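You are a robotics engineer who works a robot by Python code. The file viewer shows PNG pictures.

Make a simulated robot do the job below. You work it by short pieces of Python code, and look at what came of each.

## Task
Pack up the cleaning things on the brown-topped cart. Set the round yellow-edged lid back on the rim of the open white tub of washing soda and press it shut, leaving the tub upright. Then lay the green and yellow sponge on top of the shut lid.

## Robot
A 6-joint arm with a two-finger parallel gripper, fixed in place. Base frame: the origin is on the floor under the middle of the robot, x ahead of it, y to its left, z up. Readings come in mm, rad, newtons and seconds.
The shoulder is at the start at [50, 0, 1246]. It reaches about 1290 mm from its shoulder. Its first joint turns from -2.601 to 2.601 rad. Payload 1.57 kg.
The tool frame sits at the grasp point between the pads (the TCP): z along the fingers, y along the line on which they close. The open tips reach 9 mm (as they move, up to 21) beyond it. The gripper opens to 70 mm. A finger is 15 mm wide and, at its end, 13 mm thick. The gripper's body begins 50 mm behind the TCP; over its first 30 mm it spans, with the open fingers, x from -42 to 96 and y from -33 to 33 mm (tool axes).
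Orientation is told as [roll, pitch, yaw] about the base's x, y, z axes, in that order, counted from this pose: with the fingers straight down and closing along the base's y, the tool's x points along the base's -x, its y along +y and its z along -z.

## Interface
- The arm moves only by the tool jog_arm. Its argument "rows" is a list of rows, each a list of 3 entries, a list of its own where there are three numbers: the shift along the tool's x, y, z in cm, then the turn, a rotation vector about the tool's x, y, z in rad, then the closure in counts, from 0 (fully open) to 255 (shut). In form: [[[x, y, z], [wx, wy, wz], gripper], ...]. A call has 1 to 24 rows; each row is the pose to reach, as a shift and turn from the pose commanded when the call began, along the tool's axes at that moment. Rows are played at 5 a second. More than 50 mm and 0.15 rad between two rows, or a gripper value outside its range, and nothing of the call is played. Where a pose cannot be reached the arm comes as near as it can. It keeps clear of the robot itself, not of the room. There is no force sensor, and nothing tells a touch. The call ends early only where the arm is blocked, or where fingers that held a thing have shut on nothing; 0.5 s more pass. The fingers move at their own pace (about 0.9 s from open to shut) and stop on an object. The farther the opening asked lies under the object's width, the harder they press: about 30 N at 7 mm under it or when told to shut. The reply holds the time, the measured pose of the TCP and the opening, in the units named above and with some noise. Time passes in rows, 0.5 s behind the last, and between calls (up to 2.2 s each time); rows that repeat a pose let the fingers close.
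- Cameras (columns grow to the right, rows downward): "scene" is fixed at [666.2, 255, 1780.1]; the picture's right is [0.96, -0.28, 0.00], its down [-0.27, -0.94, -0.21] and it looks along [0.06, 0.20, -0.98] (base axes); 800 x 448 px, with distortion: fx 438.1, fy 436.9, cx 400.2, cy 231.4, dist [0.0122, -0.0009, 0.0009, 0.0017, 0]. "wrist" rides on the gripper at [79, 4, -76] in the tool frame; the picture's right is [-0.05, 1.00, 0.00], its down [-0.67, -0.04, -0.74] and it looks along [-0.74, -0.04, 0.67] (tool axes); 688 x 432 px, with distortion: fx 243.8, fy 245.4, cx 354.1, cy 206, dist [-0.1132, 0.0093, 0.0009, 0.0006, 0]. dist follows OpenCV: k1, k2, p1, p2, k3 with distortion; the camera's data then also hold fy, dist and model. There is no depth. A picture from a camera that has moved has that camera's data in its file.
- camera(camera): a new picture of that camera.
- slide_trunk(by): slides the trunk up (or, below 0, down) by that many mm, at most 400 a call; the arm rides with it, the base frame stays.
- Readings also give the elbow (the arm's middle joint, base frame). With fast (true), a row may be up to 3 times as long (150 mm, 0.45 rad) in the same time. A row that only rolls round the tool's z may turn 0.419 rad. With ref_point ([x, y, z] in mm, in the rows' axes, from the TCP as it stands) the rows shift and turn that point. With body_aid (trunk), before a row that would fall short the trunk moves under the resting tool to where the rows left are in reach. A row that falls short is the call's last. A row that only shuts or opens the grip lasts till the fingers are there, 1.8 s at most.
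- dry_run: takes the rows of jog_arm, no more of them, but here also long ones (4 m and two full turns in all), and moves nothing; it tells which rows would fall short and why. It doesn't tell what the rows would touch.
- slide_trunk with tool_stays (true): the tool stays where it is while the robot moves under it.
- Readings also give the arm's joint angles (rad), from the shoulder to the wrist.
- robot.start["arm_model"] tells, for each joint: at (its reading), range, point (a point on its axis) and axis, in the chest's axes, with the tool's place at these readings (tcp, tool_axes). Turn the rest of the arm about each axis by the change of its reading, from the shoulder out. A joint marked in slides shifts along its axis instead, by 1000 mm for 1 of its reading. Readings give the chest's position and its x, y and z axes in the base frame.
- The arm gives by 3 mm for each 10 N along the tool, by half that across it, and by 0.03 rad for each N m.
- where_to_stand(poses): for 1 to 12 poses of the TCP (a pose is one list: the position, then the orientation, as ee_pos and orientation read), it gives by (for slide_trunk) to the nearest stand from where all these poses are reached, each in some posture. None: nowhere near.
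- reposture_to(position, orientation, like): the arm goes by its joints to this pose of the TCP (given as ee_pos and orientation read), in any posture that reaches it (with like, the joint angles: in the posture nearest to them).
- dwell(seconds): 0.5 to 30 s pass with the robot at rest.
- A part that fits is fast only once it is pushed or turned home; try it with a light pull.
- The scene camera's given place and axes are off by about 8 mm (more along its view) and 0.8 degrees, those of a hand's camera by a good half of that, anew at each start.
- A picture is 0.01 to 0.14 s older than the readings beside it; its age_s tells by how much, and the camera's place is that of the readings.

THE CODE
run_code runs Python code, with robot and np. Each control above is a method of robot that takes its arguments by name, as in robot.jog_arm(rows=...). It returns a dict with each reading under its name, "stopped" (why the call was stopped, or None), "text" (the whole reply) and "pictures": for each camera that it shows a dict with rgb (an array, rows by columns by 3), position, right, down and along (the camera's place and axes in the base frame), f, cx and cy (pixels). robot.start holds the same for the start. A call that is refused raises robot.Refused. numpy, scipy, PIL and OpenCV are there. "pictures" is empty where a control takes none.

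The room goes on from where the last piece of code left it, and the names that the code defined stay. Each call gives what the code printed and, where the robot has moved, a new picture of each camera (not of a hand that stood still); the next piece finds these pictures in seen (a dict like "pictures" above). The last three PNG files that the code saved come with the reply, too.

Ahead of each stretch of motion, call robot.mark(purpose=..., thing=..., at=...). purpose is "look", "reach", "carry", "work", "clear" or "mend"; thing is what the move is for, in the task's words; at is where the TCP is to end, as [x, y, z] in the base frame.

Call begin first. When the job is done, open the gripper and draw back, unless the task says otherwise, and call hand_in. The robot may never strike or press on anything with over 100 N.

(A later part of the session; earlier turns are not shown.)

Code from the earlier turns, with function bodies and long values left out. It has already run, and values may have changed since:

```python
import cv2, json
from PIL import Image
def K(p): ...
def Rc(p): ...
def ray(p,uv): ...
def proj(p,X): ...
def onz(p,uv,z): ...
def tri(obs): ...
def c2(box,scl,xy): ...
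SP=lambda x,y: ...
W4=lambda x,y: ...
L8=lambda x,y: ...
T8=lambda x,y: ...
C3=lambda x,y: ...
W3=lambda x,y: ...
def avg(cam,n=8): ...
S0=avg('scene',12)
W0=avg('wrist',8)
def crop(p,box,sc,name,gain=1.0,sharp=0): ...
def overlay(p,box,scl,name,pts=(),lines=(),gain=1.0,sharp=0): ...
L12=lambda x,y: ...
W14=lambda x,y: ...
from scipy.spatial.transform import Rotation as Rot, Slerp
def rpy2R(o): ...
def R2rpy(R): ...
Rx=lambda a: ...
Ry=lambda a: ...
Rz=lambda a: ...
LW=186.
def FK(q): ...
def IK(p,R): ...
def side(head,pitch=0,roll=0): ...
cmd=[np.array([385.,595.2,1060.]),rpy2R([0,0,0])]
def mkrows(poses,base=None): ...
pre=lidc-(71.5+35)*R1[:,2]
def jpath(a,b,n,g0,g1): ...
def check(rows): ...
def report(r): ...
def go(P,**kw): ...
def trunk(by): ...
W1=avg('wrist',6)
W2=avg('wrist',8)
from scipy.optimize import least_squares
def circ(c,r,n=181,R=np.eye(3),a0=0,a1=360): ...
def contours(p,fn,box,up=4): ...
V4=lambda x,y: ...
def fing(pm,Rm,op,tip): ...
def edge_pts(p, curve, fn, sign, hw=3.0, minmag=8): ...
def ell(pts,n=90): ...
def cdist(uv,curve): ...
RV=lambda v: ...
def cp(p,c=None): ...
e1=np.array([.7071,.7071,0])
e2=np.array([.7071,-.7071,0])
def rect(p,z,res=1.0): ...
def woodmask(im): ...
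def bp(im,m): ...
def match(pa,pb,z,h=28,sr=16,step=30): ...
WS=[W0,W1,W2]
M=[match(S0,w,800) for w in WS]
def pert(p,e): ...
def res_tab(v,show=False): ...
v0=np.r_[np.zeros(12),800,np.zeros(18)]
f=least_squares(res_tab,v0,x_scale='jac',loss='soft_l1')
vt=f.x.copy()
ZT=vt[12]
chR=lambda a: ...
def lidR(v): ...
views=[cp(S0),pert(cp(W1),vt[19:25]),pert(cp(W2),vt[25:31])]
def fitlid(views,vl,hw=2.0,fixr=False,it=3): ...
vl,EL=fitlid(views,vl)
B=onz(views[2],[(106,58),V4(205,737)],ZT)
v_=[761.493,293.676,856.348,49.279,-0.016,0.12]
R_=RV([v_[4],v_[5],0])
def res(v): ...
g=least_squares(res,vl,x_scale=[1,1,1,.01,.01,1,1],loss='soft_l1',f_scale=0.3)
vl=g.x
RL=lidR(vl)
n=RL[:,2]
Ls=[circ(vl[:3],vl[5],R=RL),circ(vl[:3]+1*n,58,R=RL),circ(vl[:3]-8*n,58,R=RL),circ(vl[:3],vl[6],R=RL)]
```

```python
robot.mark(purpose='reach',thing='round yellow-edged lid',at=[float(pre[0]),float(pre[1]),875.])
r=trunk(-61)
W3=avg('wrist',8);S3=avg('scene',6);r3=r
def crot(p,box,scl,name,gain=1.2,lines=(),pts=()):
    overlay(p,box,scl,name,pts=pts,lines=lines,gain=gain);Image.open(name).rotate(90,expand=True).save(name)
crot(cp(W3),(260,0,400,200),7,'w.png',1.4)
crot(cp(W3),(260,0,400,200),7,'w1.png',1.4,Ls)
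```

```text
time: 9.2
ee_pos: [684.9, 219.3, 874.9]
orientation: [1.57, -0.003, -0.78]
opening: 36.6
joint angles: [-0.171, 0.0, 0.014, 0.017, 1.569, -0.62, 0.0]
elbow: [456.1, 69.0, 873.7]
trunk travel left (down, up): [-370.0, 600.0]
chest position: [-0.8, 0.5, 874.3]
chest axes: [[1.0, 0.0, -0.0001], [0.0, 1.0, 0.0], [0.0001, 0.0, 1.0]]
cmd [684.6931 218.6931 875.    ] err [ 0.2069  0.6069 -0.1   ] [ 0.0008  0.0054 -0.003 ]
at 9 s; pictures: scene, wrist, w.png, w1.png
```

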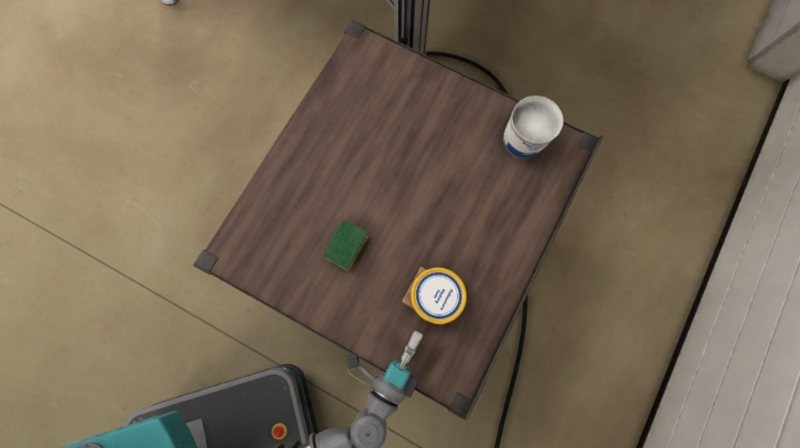

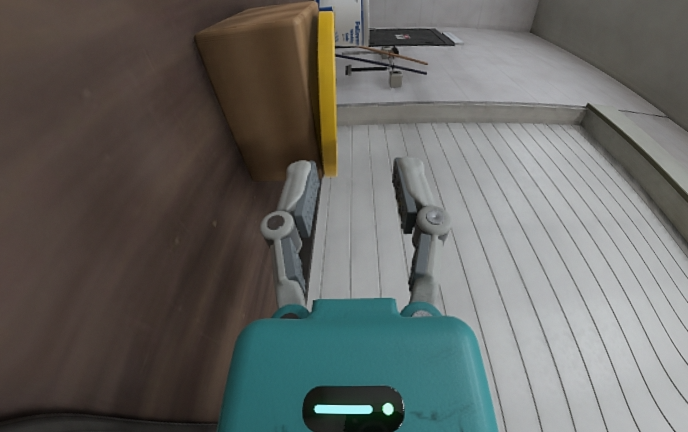

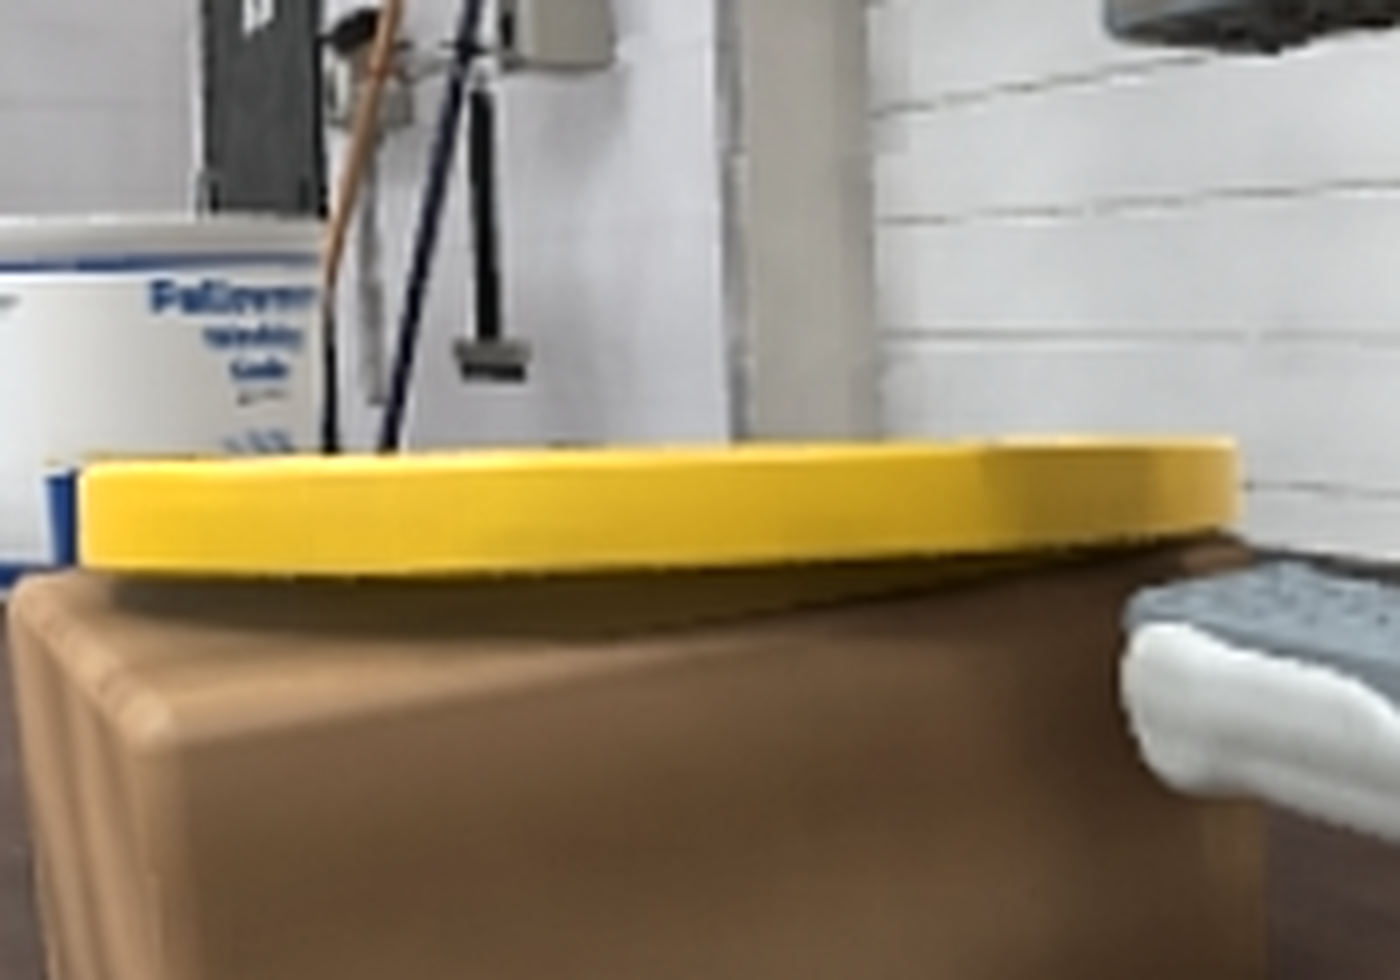

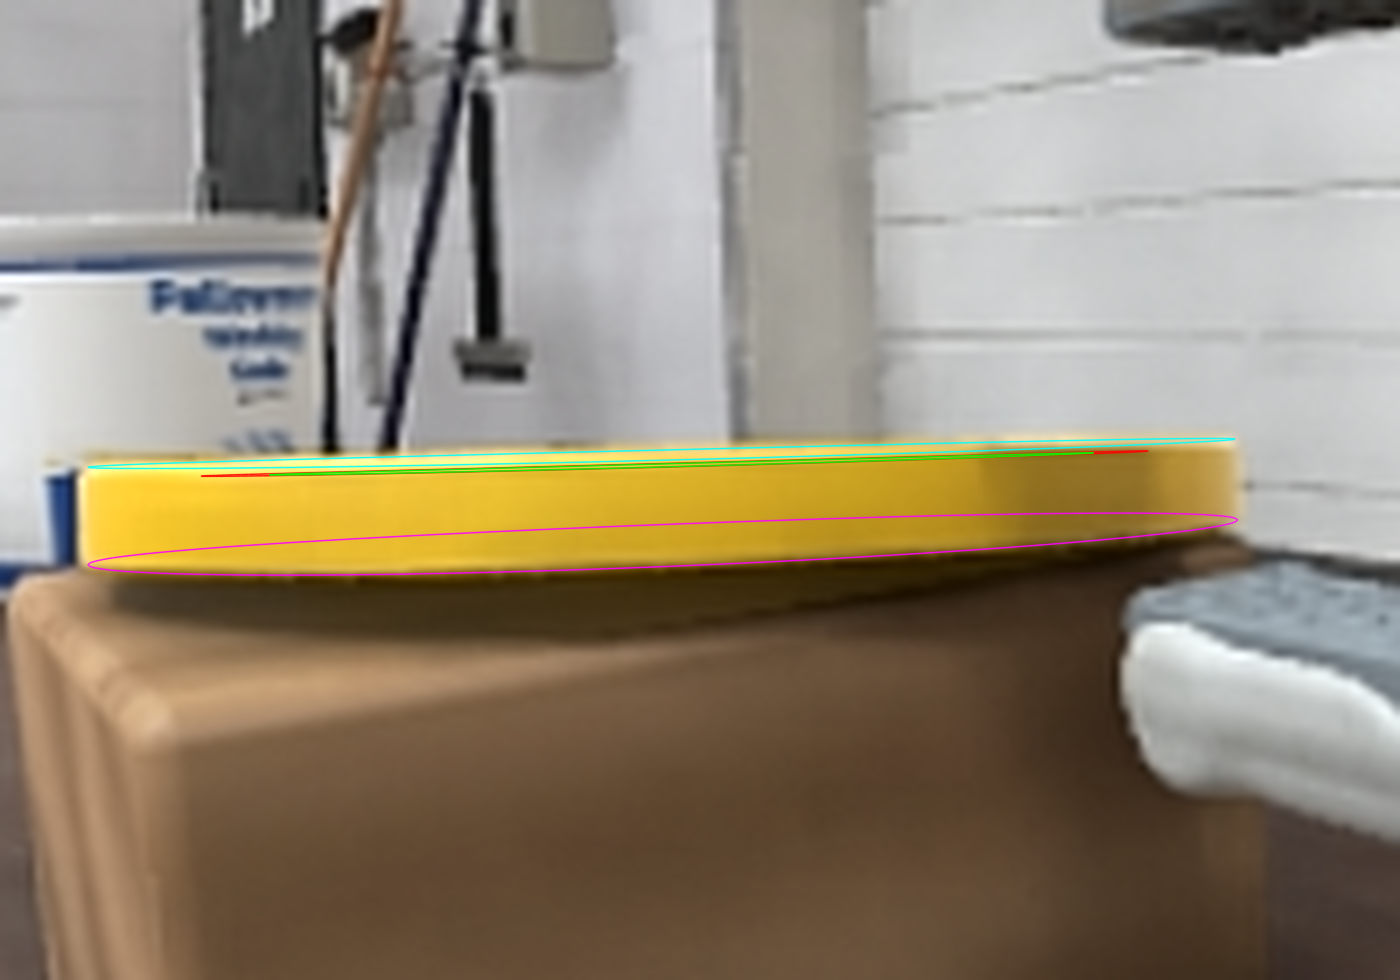

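```python
def fixz(p,R,zw):
    # pitch the tool about the horizontal so that the wrist centre lies at zw
    z=R[:,2];want=np.arcsin((zw-p[2])/LW);have=np.arcsin(-z[2]);ax=np.cross([0,0,1],z);ax/=np.linalg.norm(ax)
    return RV(ax*(want-have))@R
zw=lambda:(cmd[0]-LW*cmd[1][:,2])[2]
G=lambda op:255*(1-op/69.7)
zt=RL@e1;zt/=np.linalg.norm(zt);Rg=np.array([np.cross(n,zt),n,zt]).T
pg=vl[:3]-3.4*n-(58.5+13)*zt
Rg2=fixz(pg,Rg,zw());print(pg,Rot.from_matrix(Rg.T@Rg2).as_rotvec(),IK(pg,Rg2))
P=[]
sl=Slerp([0,1],Rot.from_matrix([cmd[1],Rg2]))
for th,tv in ((0.12,0.25),(0.32,0.62),(0.56,0.9),(0.78,1),(0.93,1),(1,1)):
    p=cmd[0]+(pg-cmd[0])*[th,th,tv];P.append((p,fixz(p,sl(tv).as_matrix(),zw()),G(36.6-10.6*th)))
print(robot.dry_run(rows=mkrows(P))['text'])
robot.mark(purpose='reach',thing='round yellow-edged lid',at=pg.tolist())
r4=go(P);W4=avg('wrist',6);S4=avg('scene',6)
crot(cp(W4),(270,0,430,250),6,'w.png',1.3,Ls[1:3]+fing(np.array(r4['ee_pos']),rpy2R(r4['orientation']),r4['opening'],20))
overlay(cp(S4),(385,255,480,365),9,'s.png',lines=fing(np.array(r4['ee_pos']),rpy2R(r4['orientation']),r4['opening'],20))
```

```text
[709.2951 242.3359 861.6708] [-0.0048  0.0004 -0.    ] [  0.2066 539.9743 875.       1.4408  -0.5856   0.1837]
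every row is in reach
steps [8.999 0.038]
time: 10.7
ee_pos: [709.0, 243.6, 860.5]
orientation: [1.497, 0.072, -0.79]
opening: 26.9
joint angles: [-0.209, 0.0, 0.028, 0.031, 1.436, -0.579, 0.185]
elbow: [481.7, 90.1, 872.4]
joints allow a turn about the tool's z of: [2.793, -3.142]
trunk travel left (down, up): [-370.0, 600.0]
chest position: [-0.8, 0.6, 874.4]
chest axes: [[1.0, 0.0, -0.0001], [0.0, 1.0, -0.0001], [0.0001, 0.0001, 1.0]]
cmd [709.2951 242.3359 861.6708] err [-0.2951  1.2641 -1.1708] [ 0.0017 -0.0023 -0.0028]
at 11 s; pictures: scene, wrist, w.png, s.png
```

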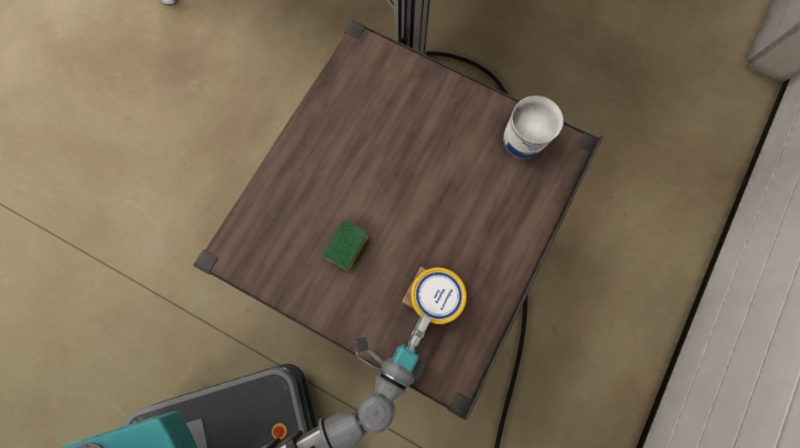

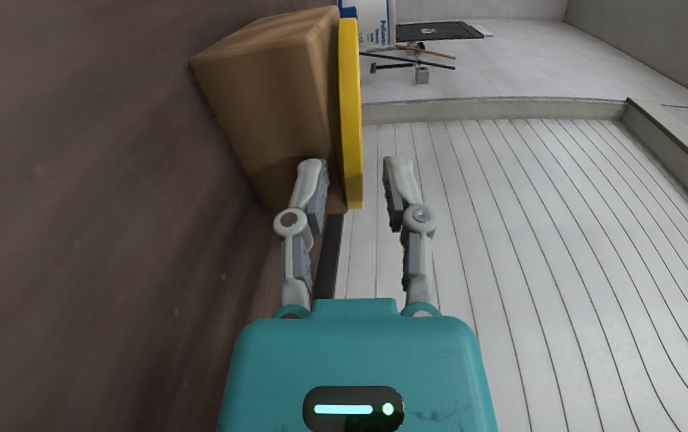

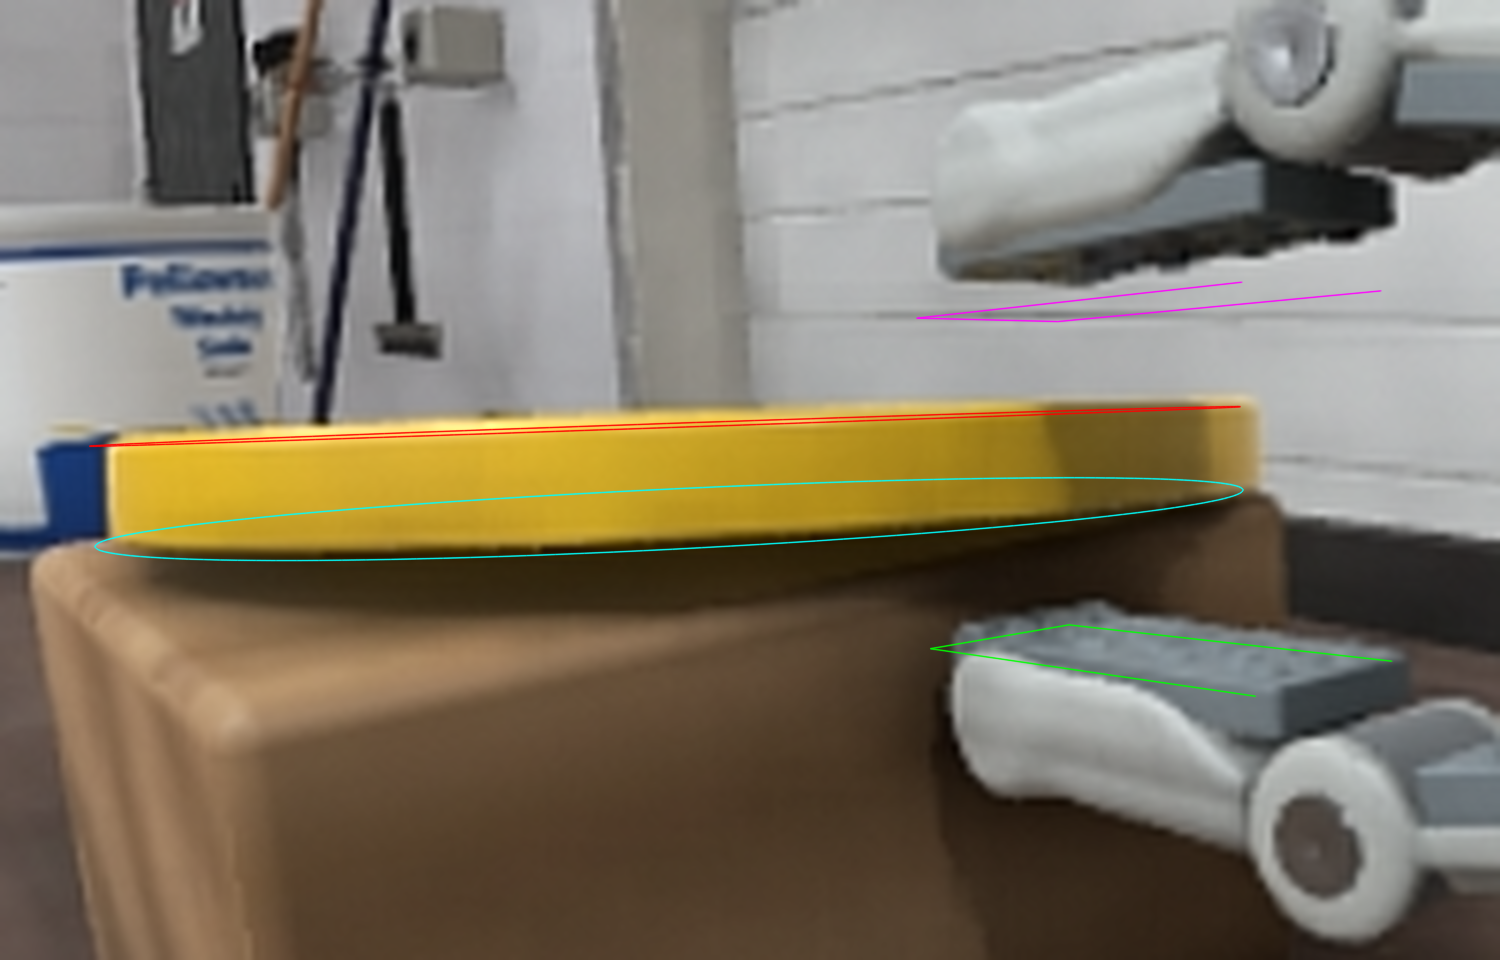

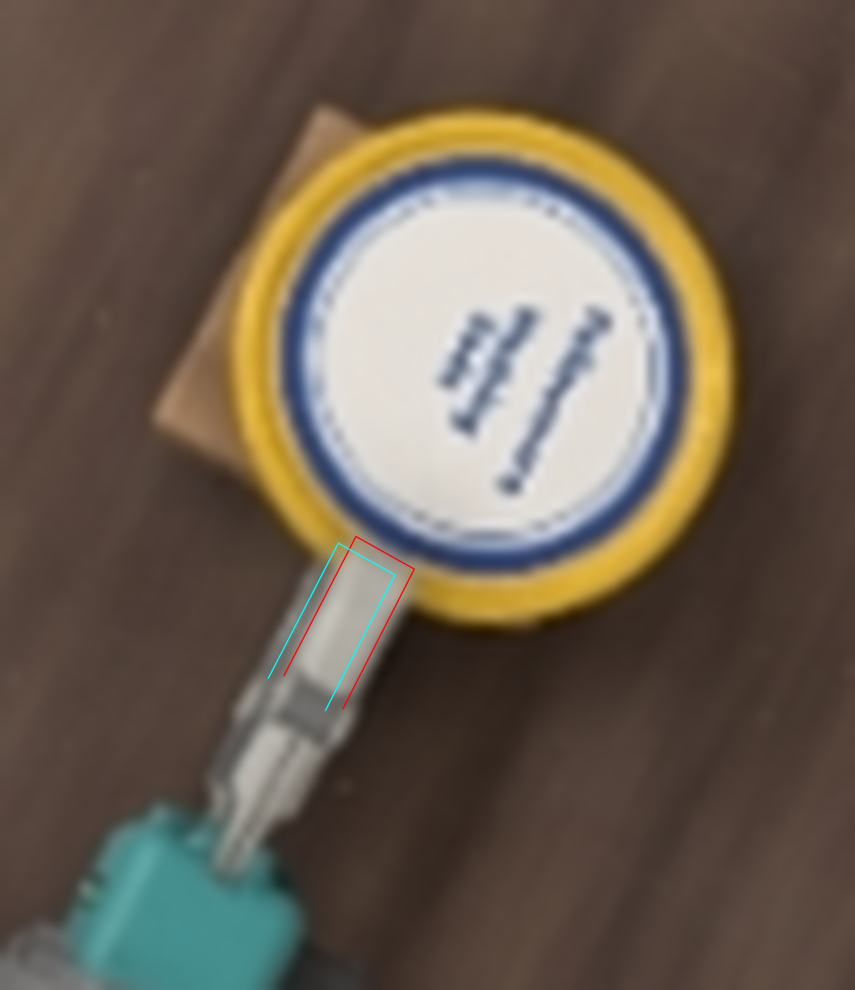

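```python
r5=go([(cmd[0],cmd[1],255)]);W5=avg('wrist',4);S5=avg('scene',4)
crot(cp(W5),(270,0,430,250),6,'w.png',1.3,Ls[1:3])
overlay(cp(S5),(385,255,480,365),9,'s.png',lines=Ls[:1])
```

```text
steps [0 0]
time: 11.7
ee_pos: [709.2, 242.8, 860.3]
orientation: [1.497, 0.072, -0.79]
opening: 9.4
joint angles: [-0.209, 0.0, 0.028, 0.031, 1.438, -0.579, 0.183]
elbow: [481.7, 90.1, 872.4]
joints allow a turn about the tool's z of: [2.793, -3.142]
trunk travel left (down, up): [-370.0, 600.0]
chest position: [-0.8, 0.5, 874.4]
chest axes: [[1.0, 0.0, -0.0001], [0.0, 1.0, 0.0], [0.0001, 0.0, 1.0]]
cmd [709.2951 242.3359 861.6708] err [-0.0951  0.4641 -1.3708] [ 0.0017 -0.0023 -0.0028]
at 12 s; pictures: scene, wrist, w.png, s.png
```

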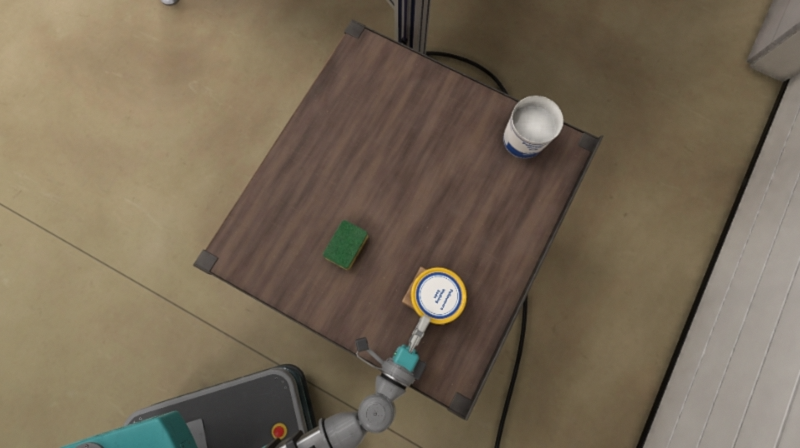

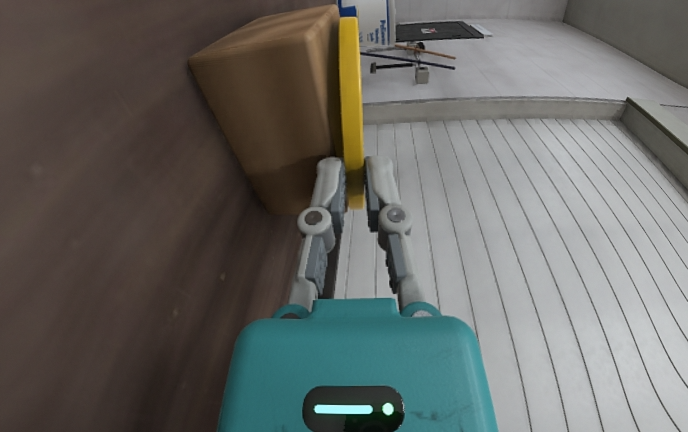

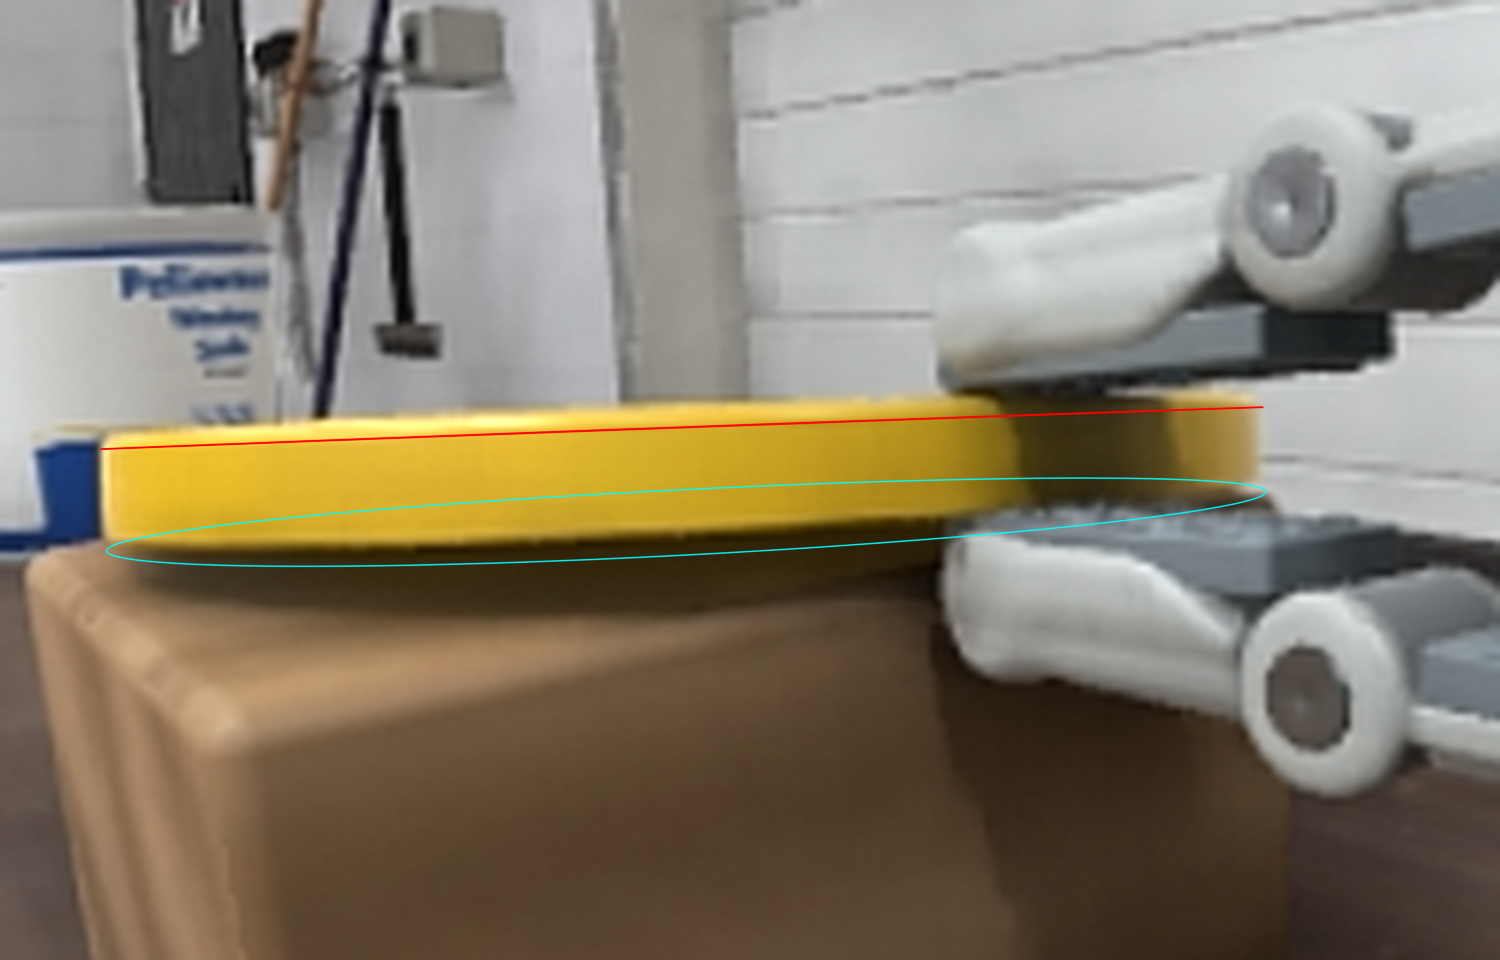

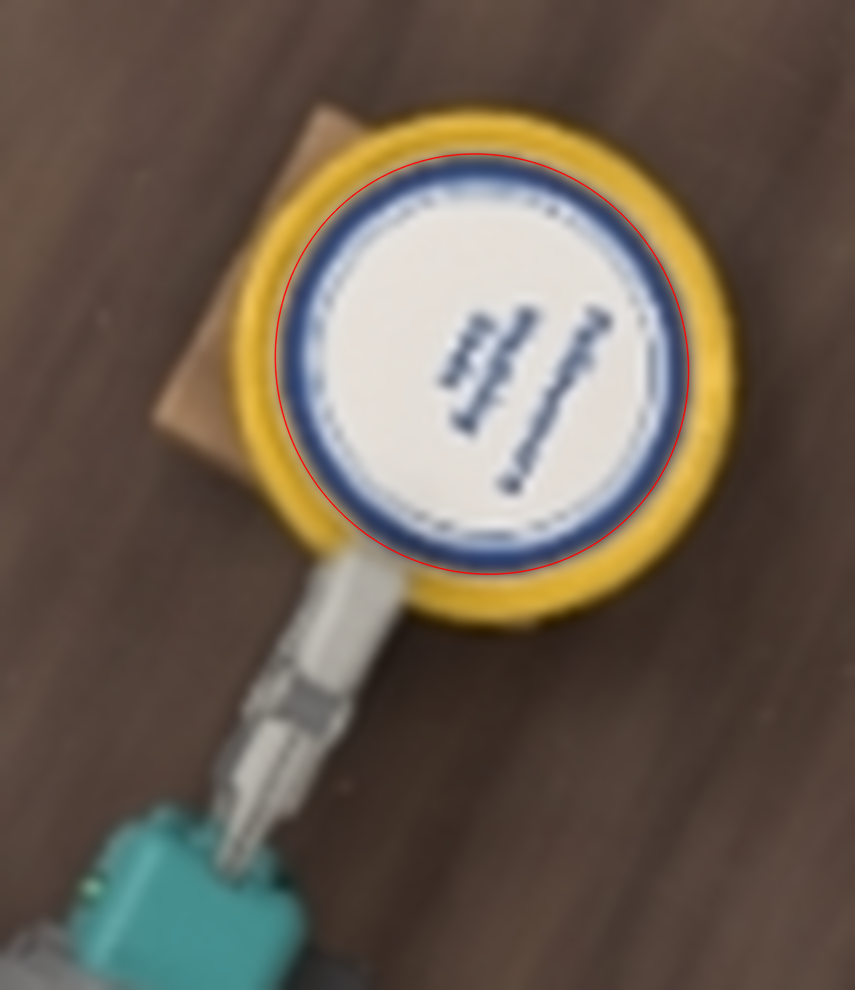

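```python
gray=lambda a:a.mean(2)
T12=lambda x,y:c2((490,85),12,(x,y)); U5=lambda x,y:c2((0,0),5,(x,y))
ps=np.array([T12(*q) for q in [(250,390),(285,270),(400,160),(560,122),(720,165),(850,300),(885,430),(840,570),(740,665),(570,700),(400,645),(290,530)]])
pw=np.array([U5(*q) for q in [(990,52),(1040,85),(1075,150),(1089,230),(1075,290),(1040,310),(990,275),(955,210),(943,130),(955,72)]])
def rot7(x,y): return c2((260,0),7,(979-y,x))
p3=np.array([rot7(20,213),rot7(150,211),rot7(280,214)])
def res(v): return np.r_[cdist(ps,proj(views[0],circ(v[:3],v[3]))),cdist(pw,proj(views[1],circ(v[:3],v[3])))]
g=least_squares(res,[1075,597,905,56]);vtub=g.x;print(vtub,g.fun)
print(cdist(p3,proj(cp(W3),circ(vtub[:3],vtub[3]))))
Lt=[circ(vtub[:3],vtub[3]),circ([*vtub[:2],ZT],52)]
overlay(views[0],(490,85,575,170),10,'s.png',lines=Lt);overlay(views[1],(140,0,230,75),10,'w1.png',lines=Lt);crot(cp(W2),(270,0,360,60),12,'w.png',1.0,Lt)
print(np.hypot(vtub[0]-50,vtub[1]),np.degrees(np.arctan2(vtub[1],vtub[0]-50)))
```

```text
[1073.9142  591.4182  903.4985   56.6177] [-0.1876  0.0969  0.1736 -0.0305 -0.1108  0.1891  0.0219  0.2889 -0.022
  0.0828  0.1277  0.1197  0.4877 -0.3291 -0.8462 -0.6122  0.2472  0.1814
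 -0.4731 -0.7613 -0.1789  0.0593]
[1.2421 1.04   0.6346]
1182.4448072410983 30.01095481860438
at 12 s; pictures: s.png, w1.png, w.png
```

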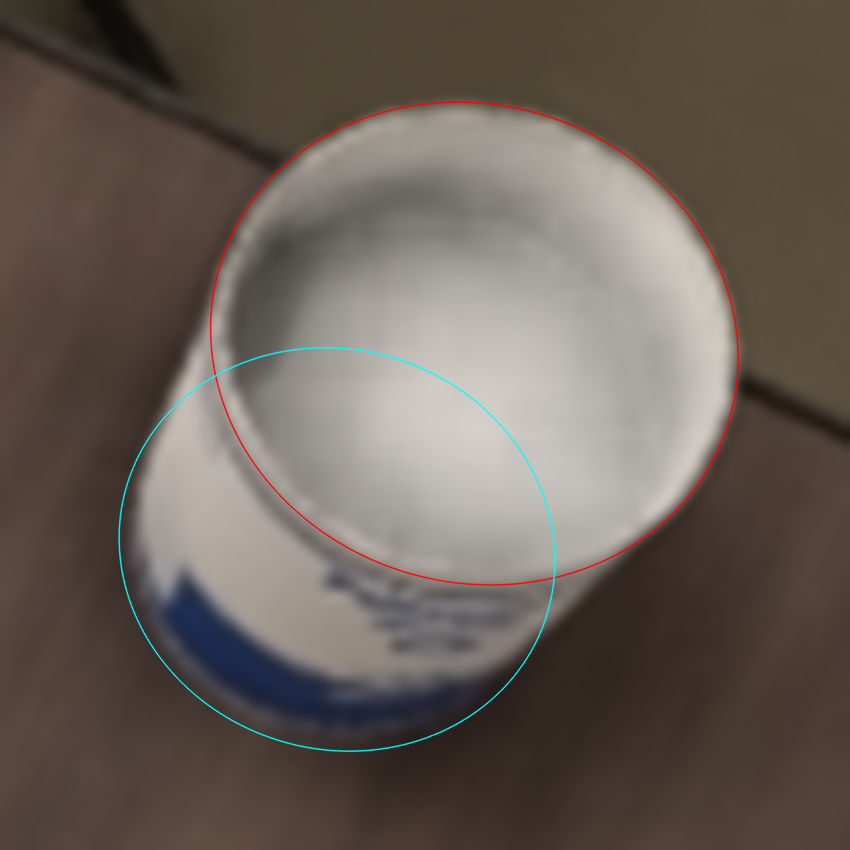

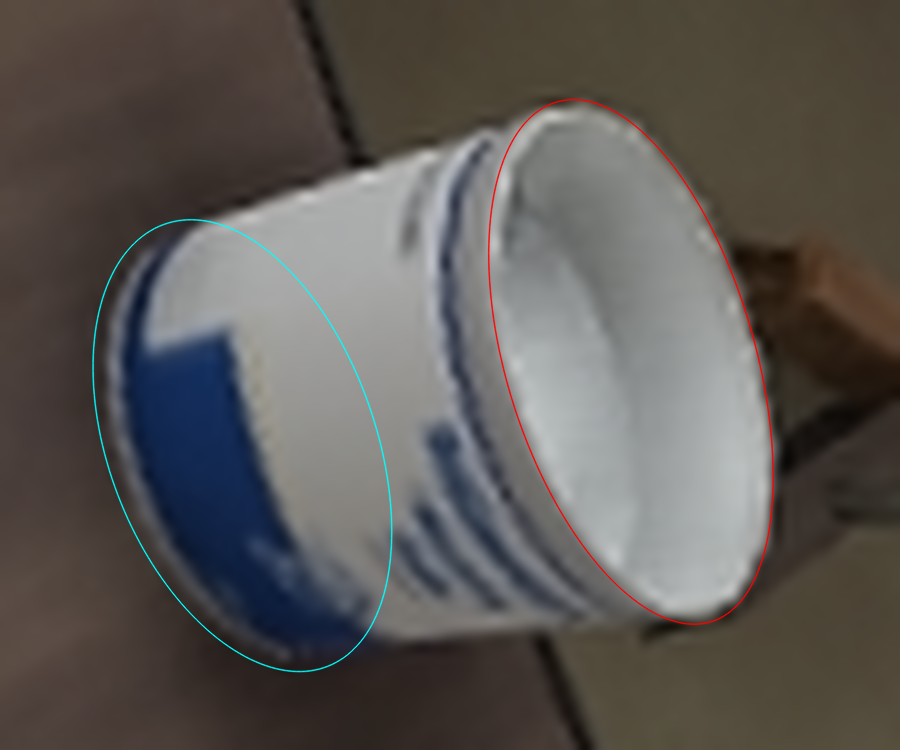

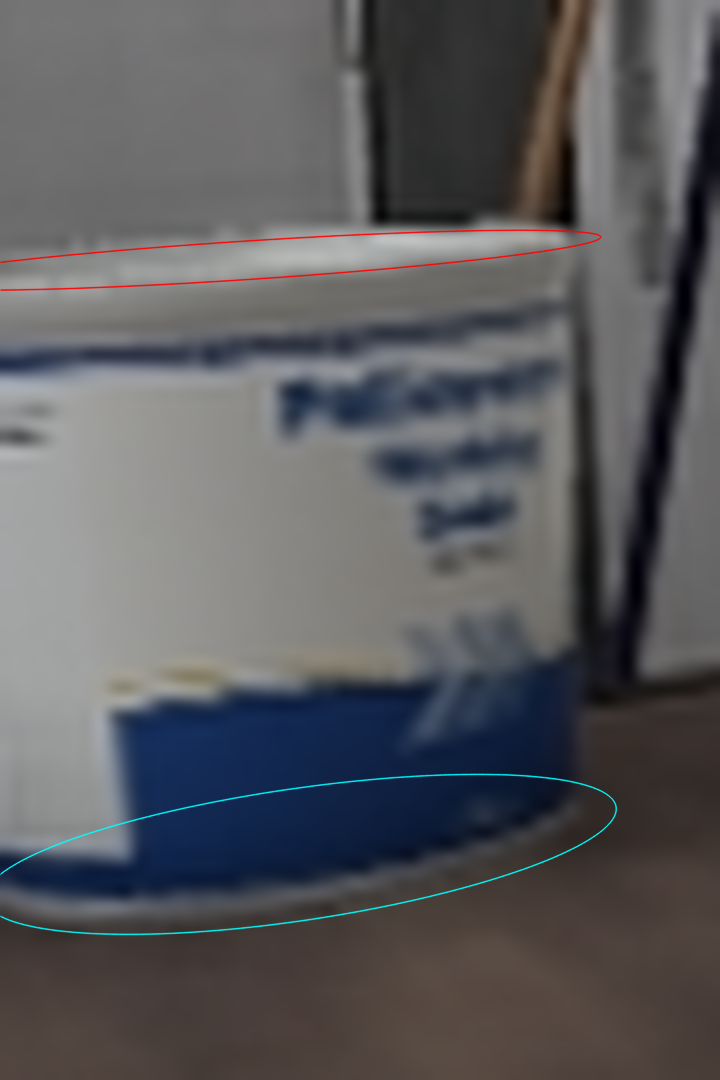

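```python
tub=np.array([1074,592,904.5])
Rp=side(55,11);pp=np.array([*(tub[:2]-70*Rp[:2,2]/np.linalg.norm(Rp[:2,2])),927.])
robot.mark(purpose='carry',thing='round yellow-edged lid',at=pp.tolist())
r6=trunk(89);W6=avg('wrist',6);S6=avg('scene',6)
crot(cp(W6),(270,0,430,250),6,'w.png',1.3)
overlay(cp(S6),(385,255,480,375),9,'s.png')
```

```text
time: 13.2
ee_pos: [710.3, 243.4, 950.0]
orientation: [1.497, 0.072, -0.79]
opening: 9.4
joint angles: [-0.209, 0.0, 0.028, 0.033, 1.436, -0.581, 0.185]
elbow: [480.5, 93.3, 964.8]
trunk travel left (down, up): [-459.0, 511.0]
chest position: [0.6, 0.3, 963.7]
chest axes: [[1.0, 0.0, -0.0001], [0.0, 1.0, 0.0], [0.0001, 0.0, 1.0]]
cmd [709.2951 242.3359 950.6708] err [ 1.0049  1.0641 -0.6708] [ 0.0017 -0.0023 -0.0028]
at 13 s; pictures: scene, wrist, w.png, s.png
```

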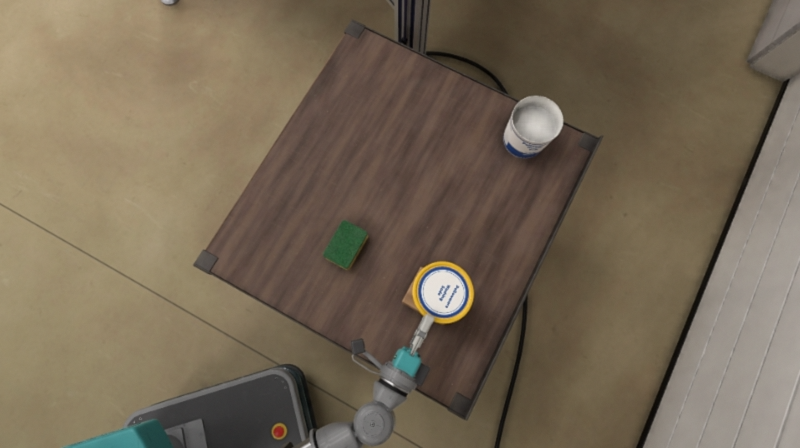

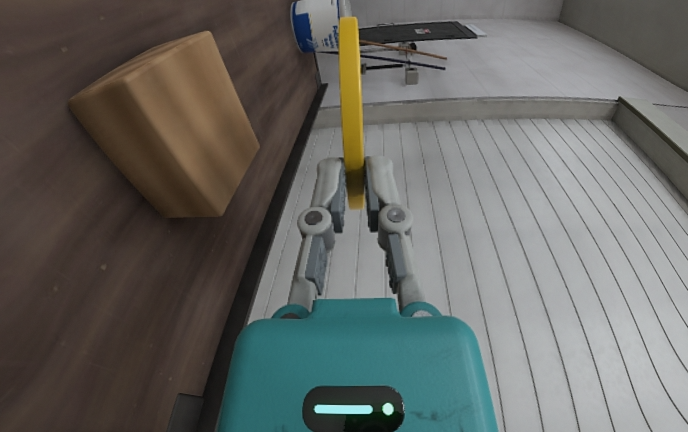

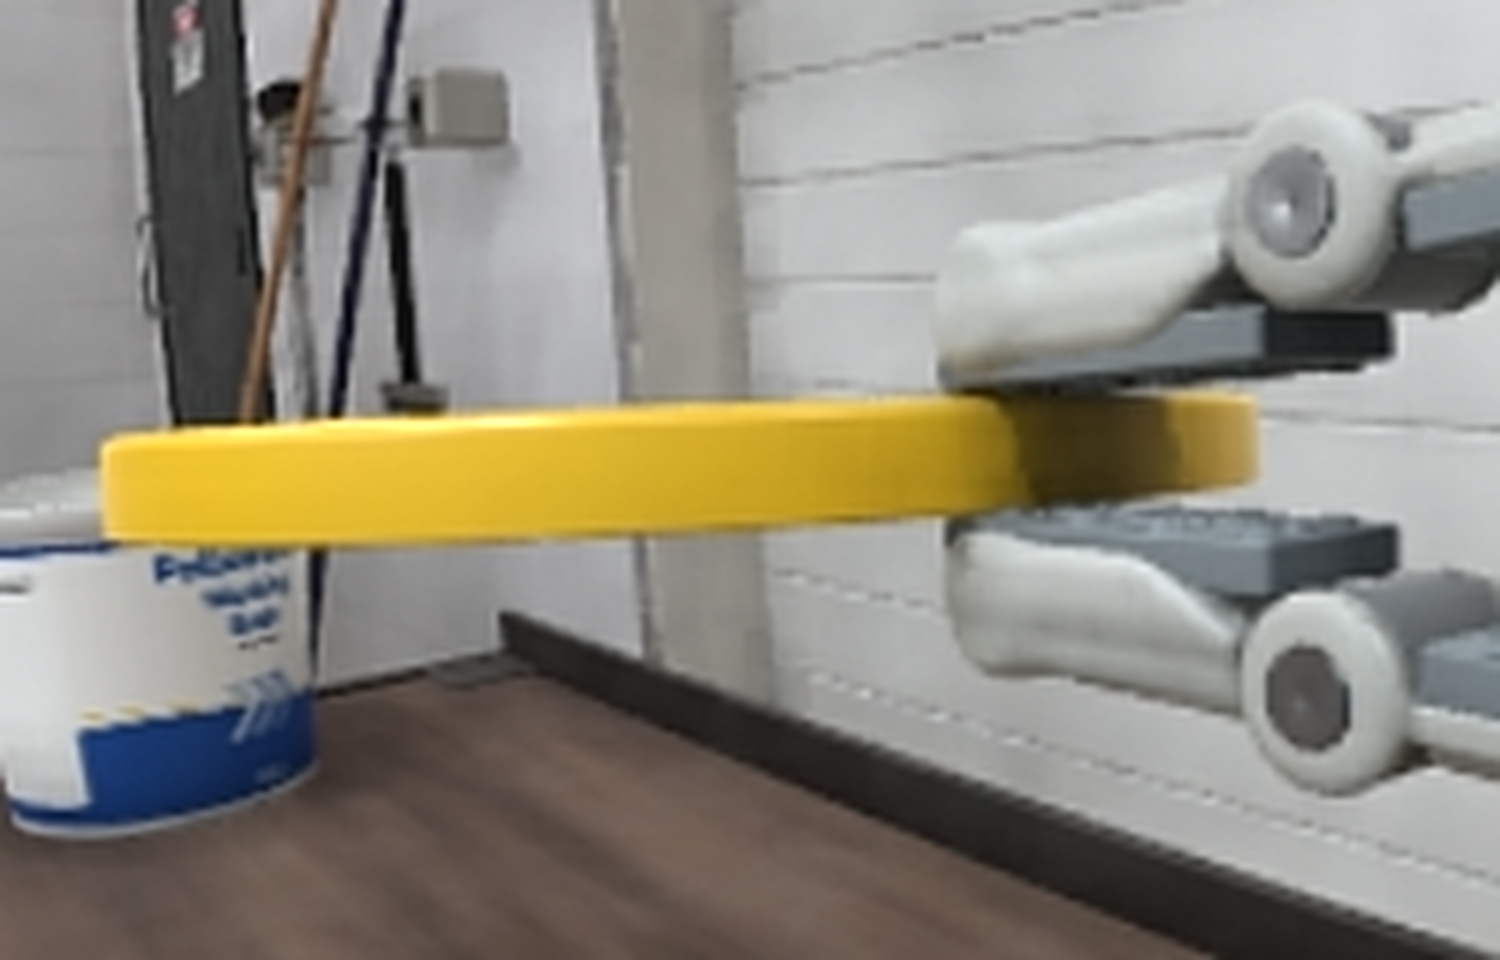

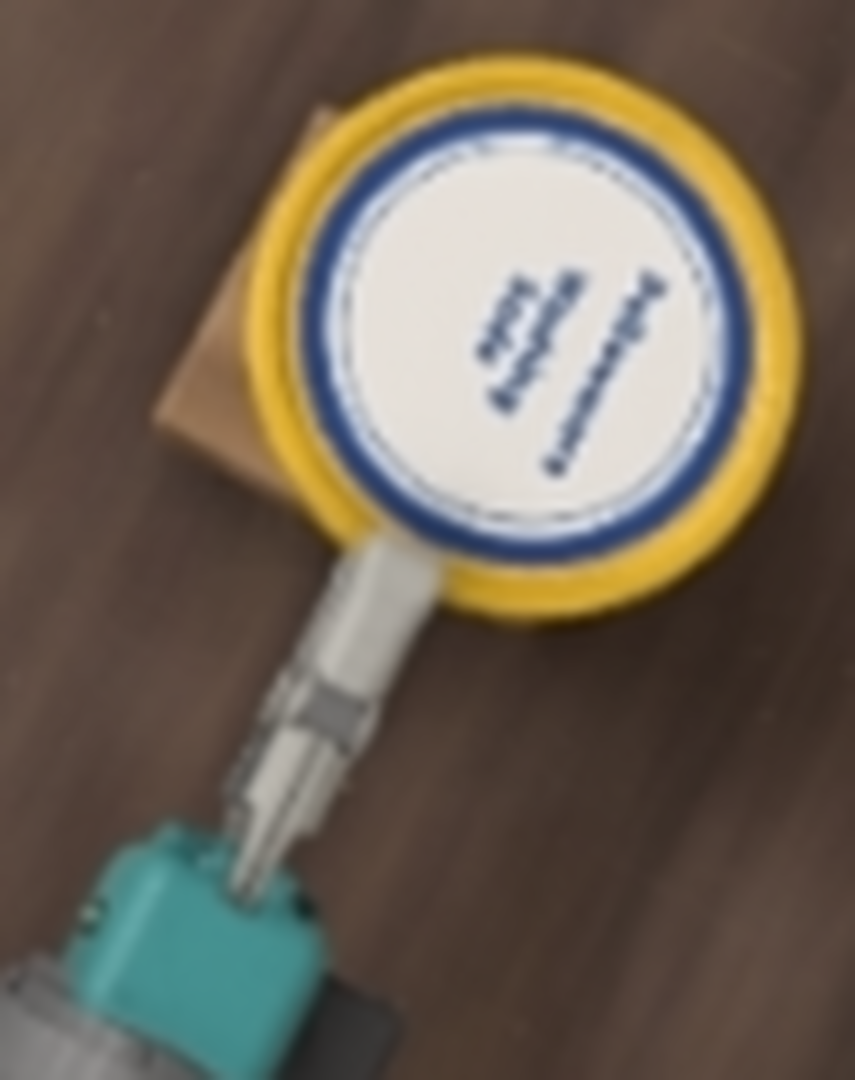

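```python
def lidpose(cxy,head,pitch,roll=0,lc=np.array([0,0,71.5])):
    R=side(head,pitch,roll);p=np.array([cxy[0],cxy[1],0.])-R@lc;p[2]=zw()+LW*R[2,2];return p,R
def lpath(b,n,g0,g1=None,a=None):
    a=a or cmd;g1=g0 if g1 is None else g1
    sl=Slerp([0,1],Rot.from_matrix([a[1],b[1]]));out=[]
    for i in range(1,n+1):
        t=i/n;u=0.2*t+0.8*(3*t*t-2*t**3);u=min(u,1)
        p=a[0]+(b[0]-a[0])*u;R=sl(u).as_matrix();p[2]=zw()+LW*R[2,2];out.append((p,R,g0+(g1-g0)*t))
    return out
hv=lidpose(tub,55,4.5);print(hv[0],IK(*hv))
P=lpath(hv,18,255);print(robot.dry_run(rows=mkrows(P))['text'])
r7=go(P);W7=avg('wrist',8);S7=avg('scene',8)
crot(cp(W7),(150,0,430,250),5,'w.png',1.2,Lt)
overlay(cp(S7),(480,70,590,180),9,'s.png',lines=Lt)
```

```text
[1033.1157  533.6112  949.4066] [  0.4106 956.251  964.       1.4212  -0.5543   0.1275]
every row is in reach
steps [33.757  0.015]
time: 17.2
ee_pos: [1034.1, 535.8, 947.8]
orientation: [1.488, 0.006, -0.613]
opening: 9.4
joint angles: [-0.412, 0.0, 0.236, 0.241, 1.414, -0.552, 0.138]
elbow: [838.4, 344.3, 965.2]
joints allow a turn about the tool's z of: [2.793, -3.142]
trunk travel left (down, up): [-459.0, 511.0]
chest position: [0.8, 0.4, 963.7]
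chest axes: [[1.0, 0.0, -0.0003], [0.0, 1.0, -0.0001], [0.0003, 0.0001, 1.0]]
cmd [1033.1157  533.6112  949.4066] err [ 0.9843  2.1888 -1.6066] [ 0.0043 -0.0016  0.0062]
at 17 s; pictures: scene, wrist, w.png, s.png
```

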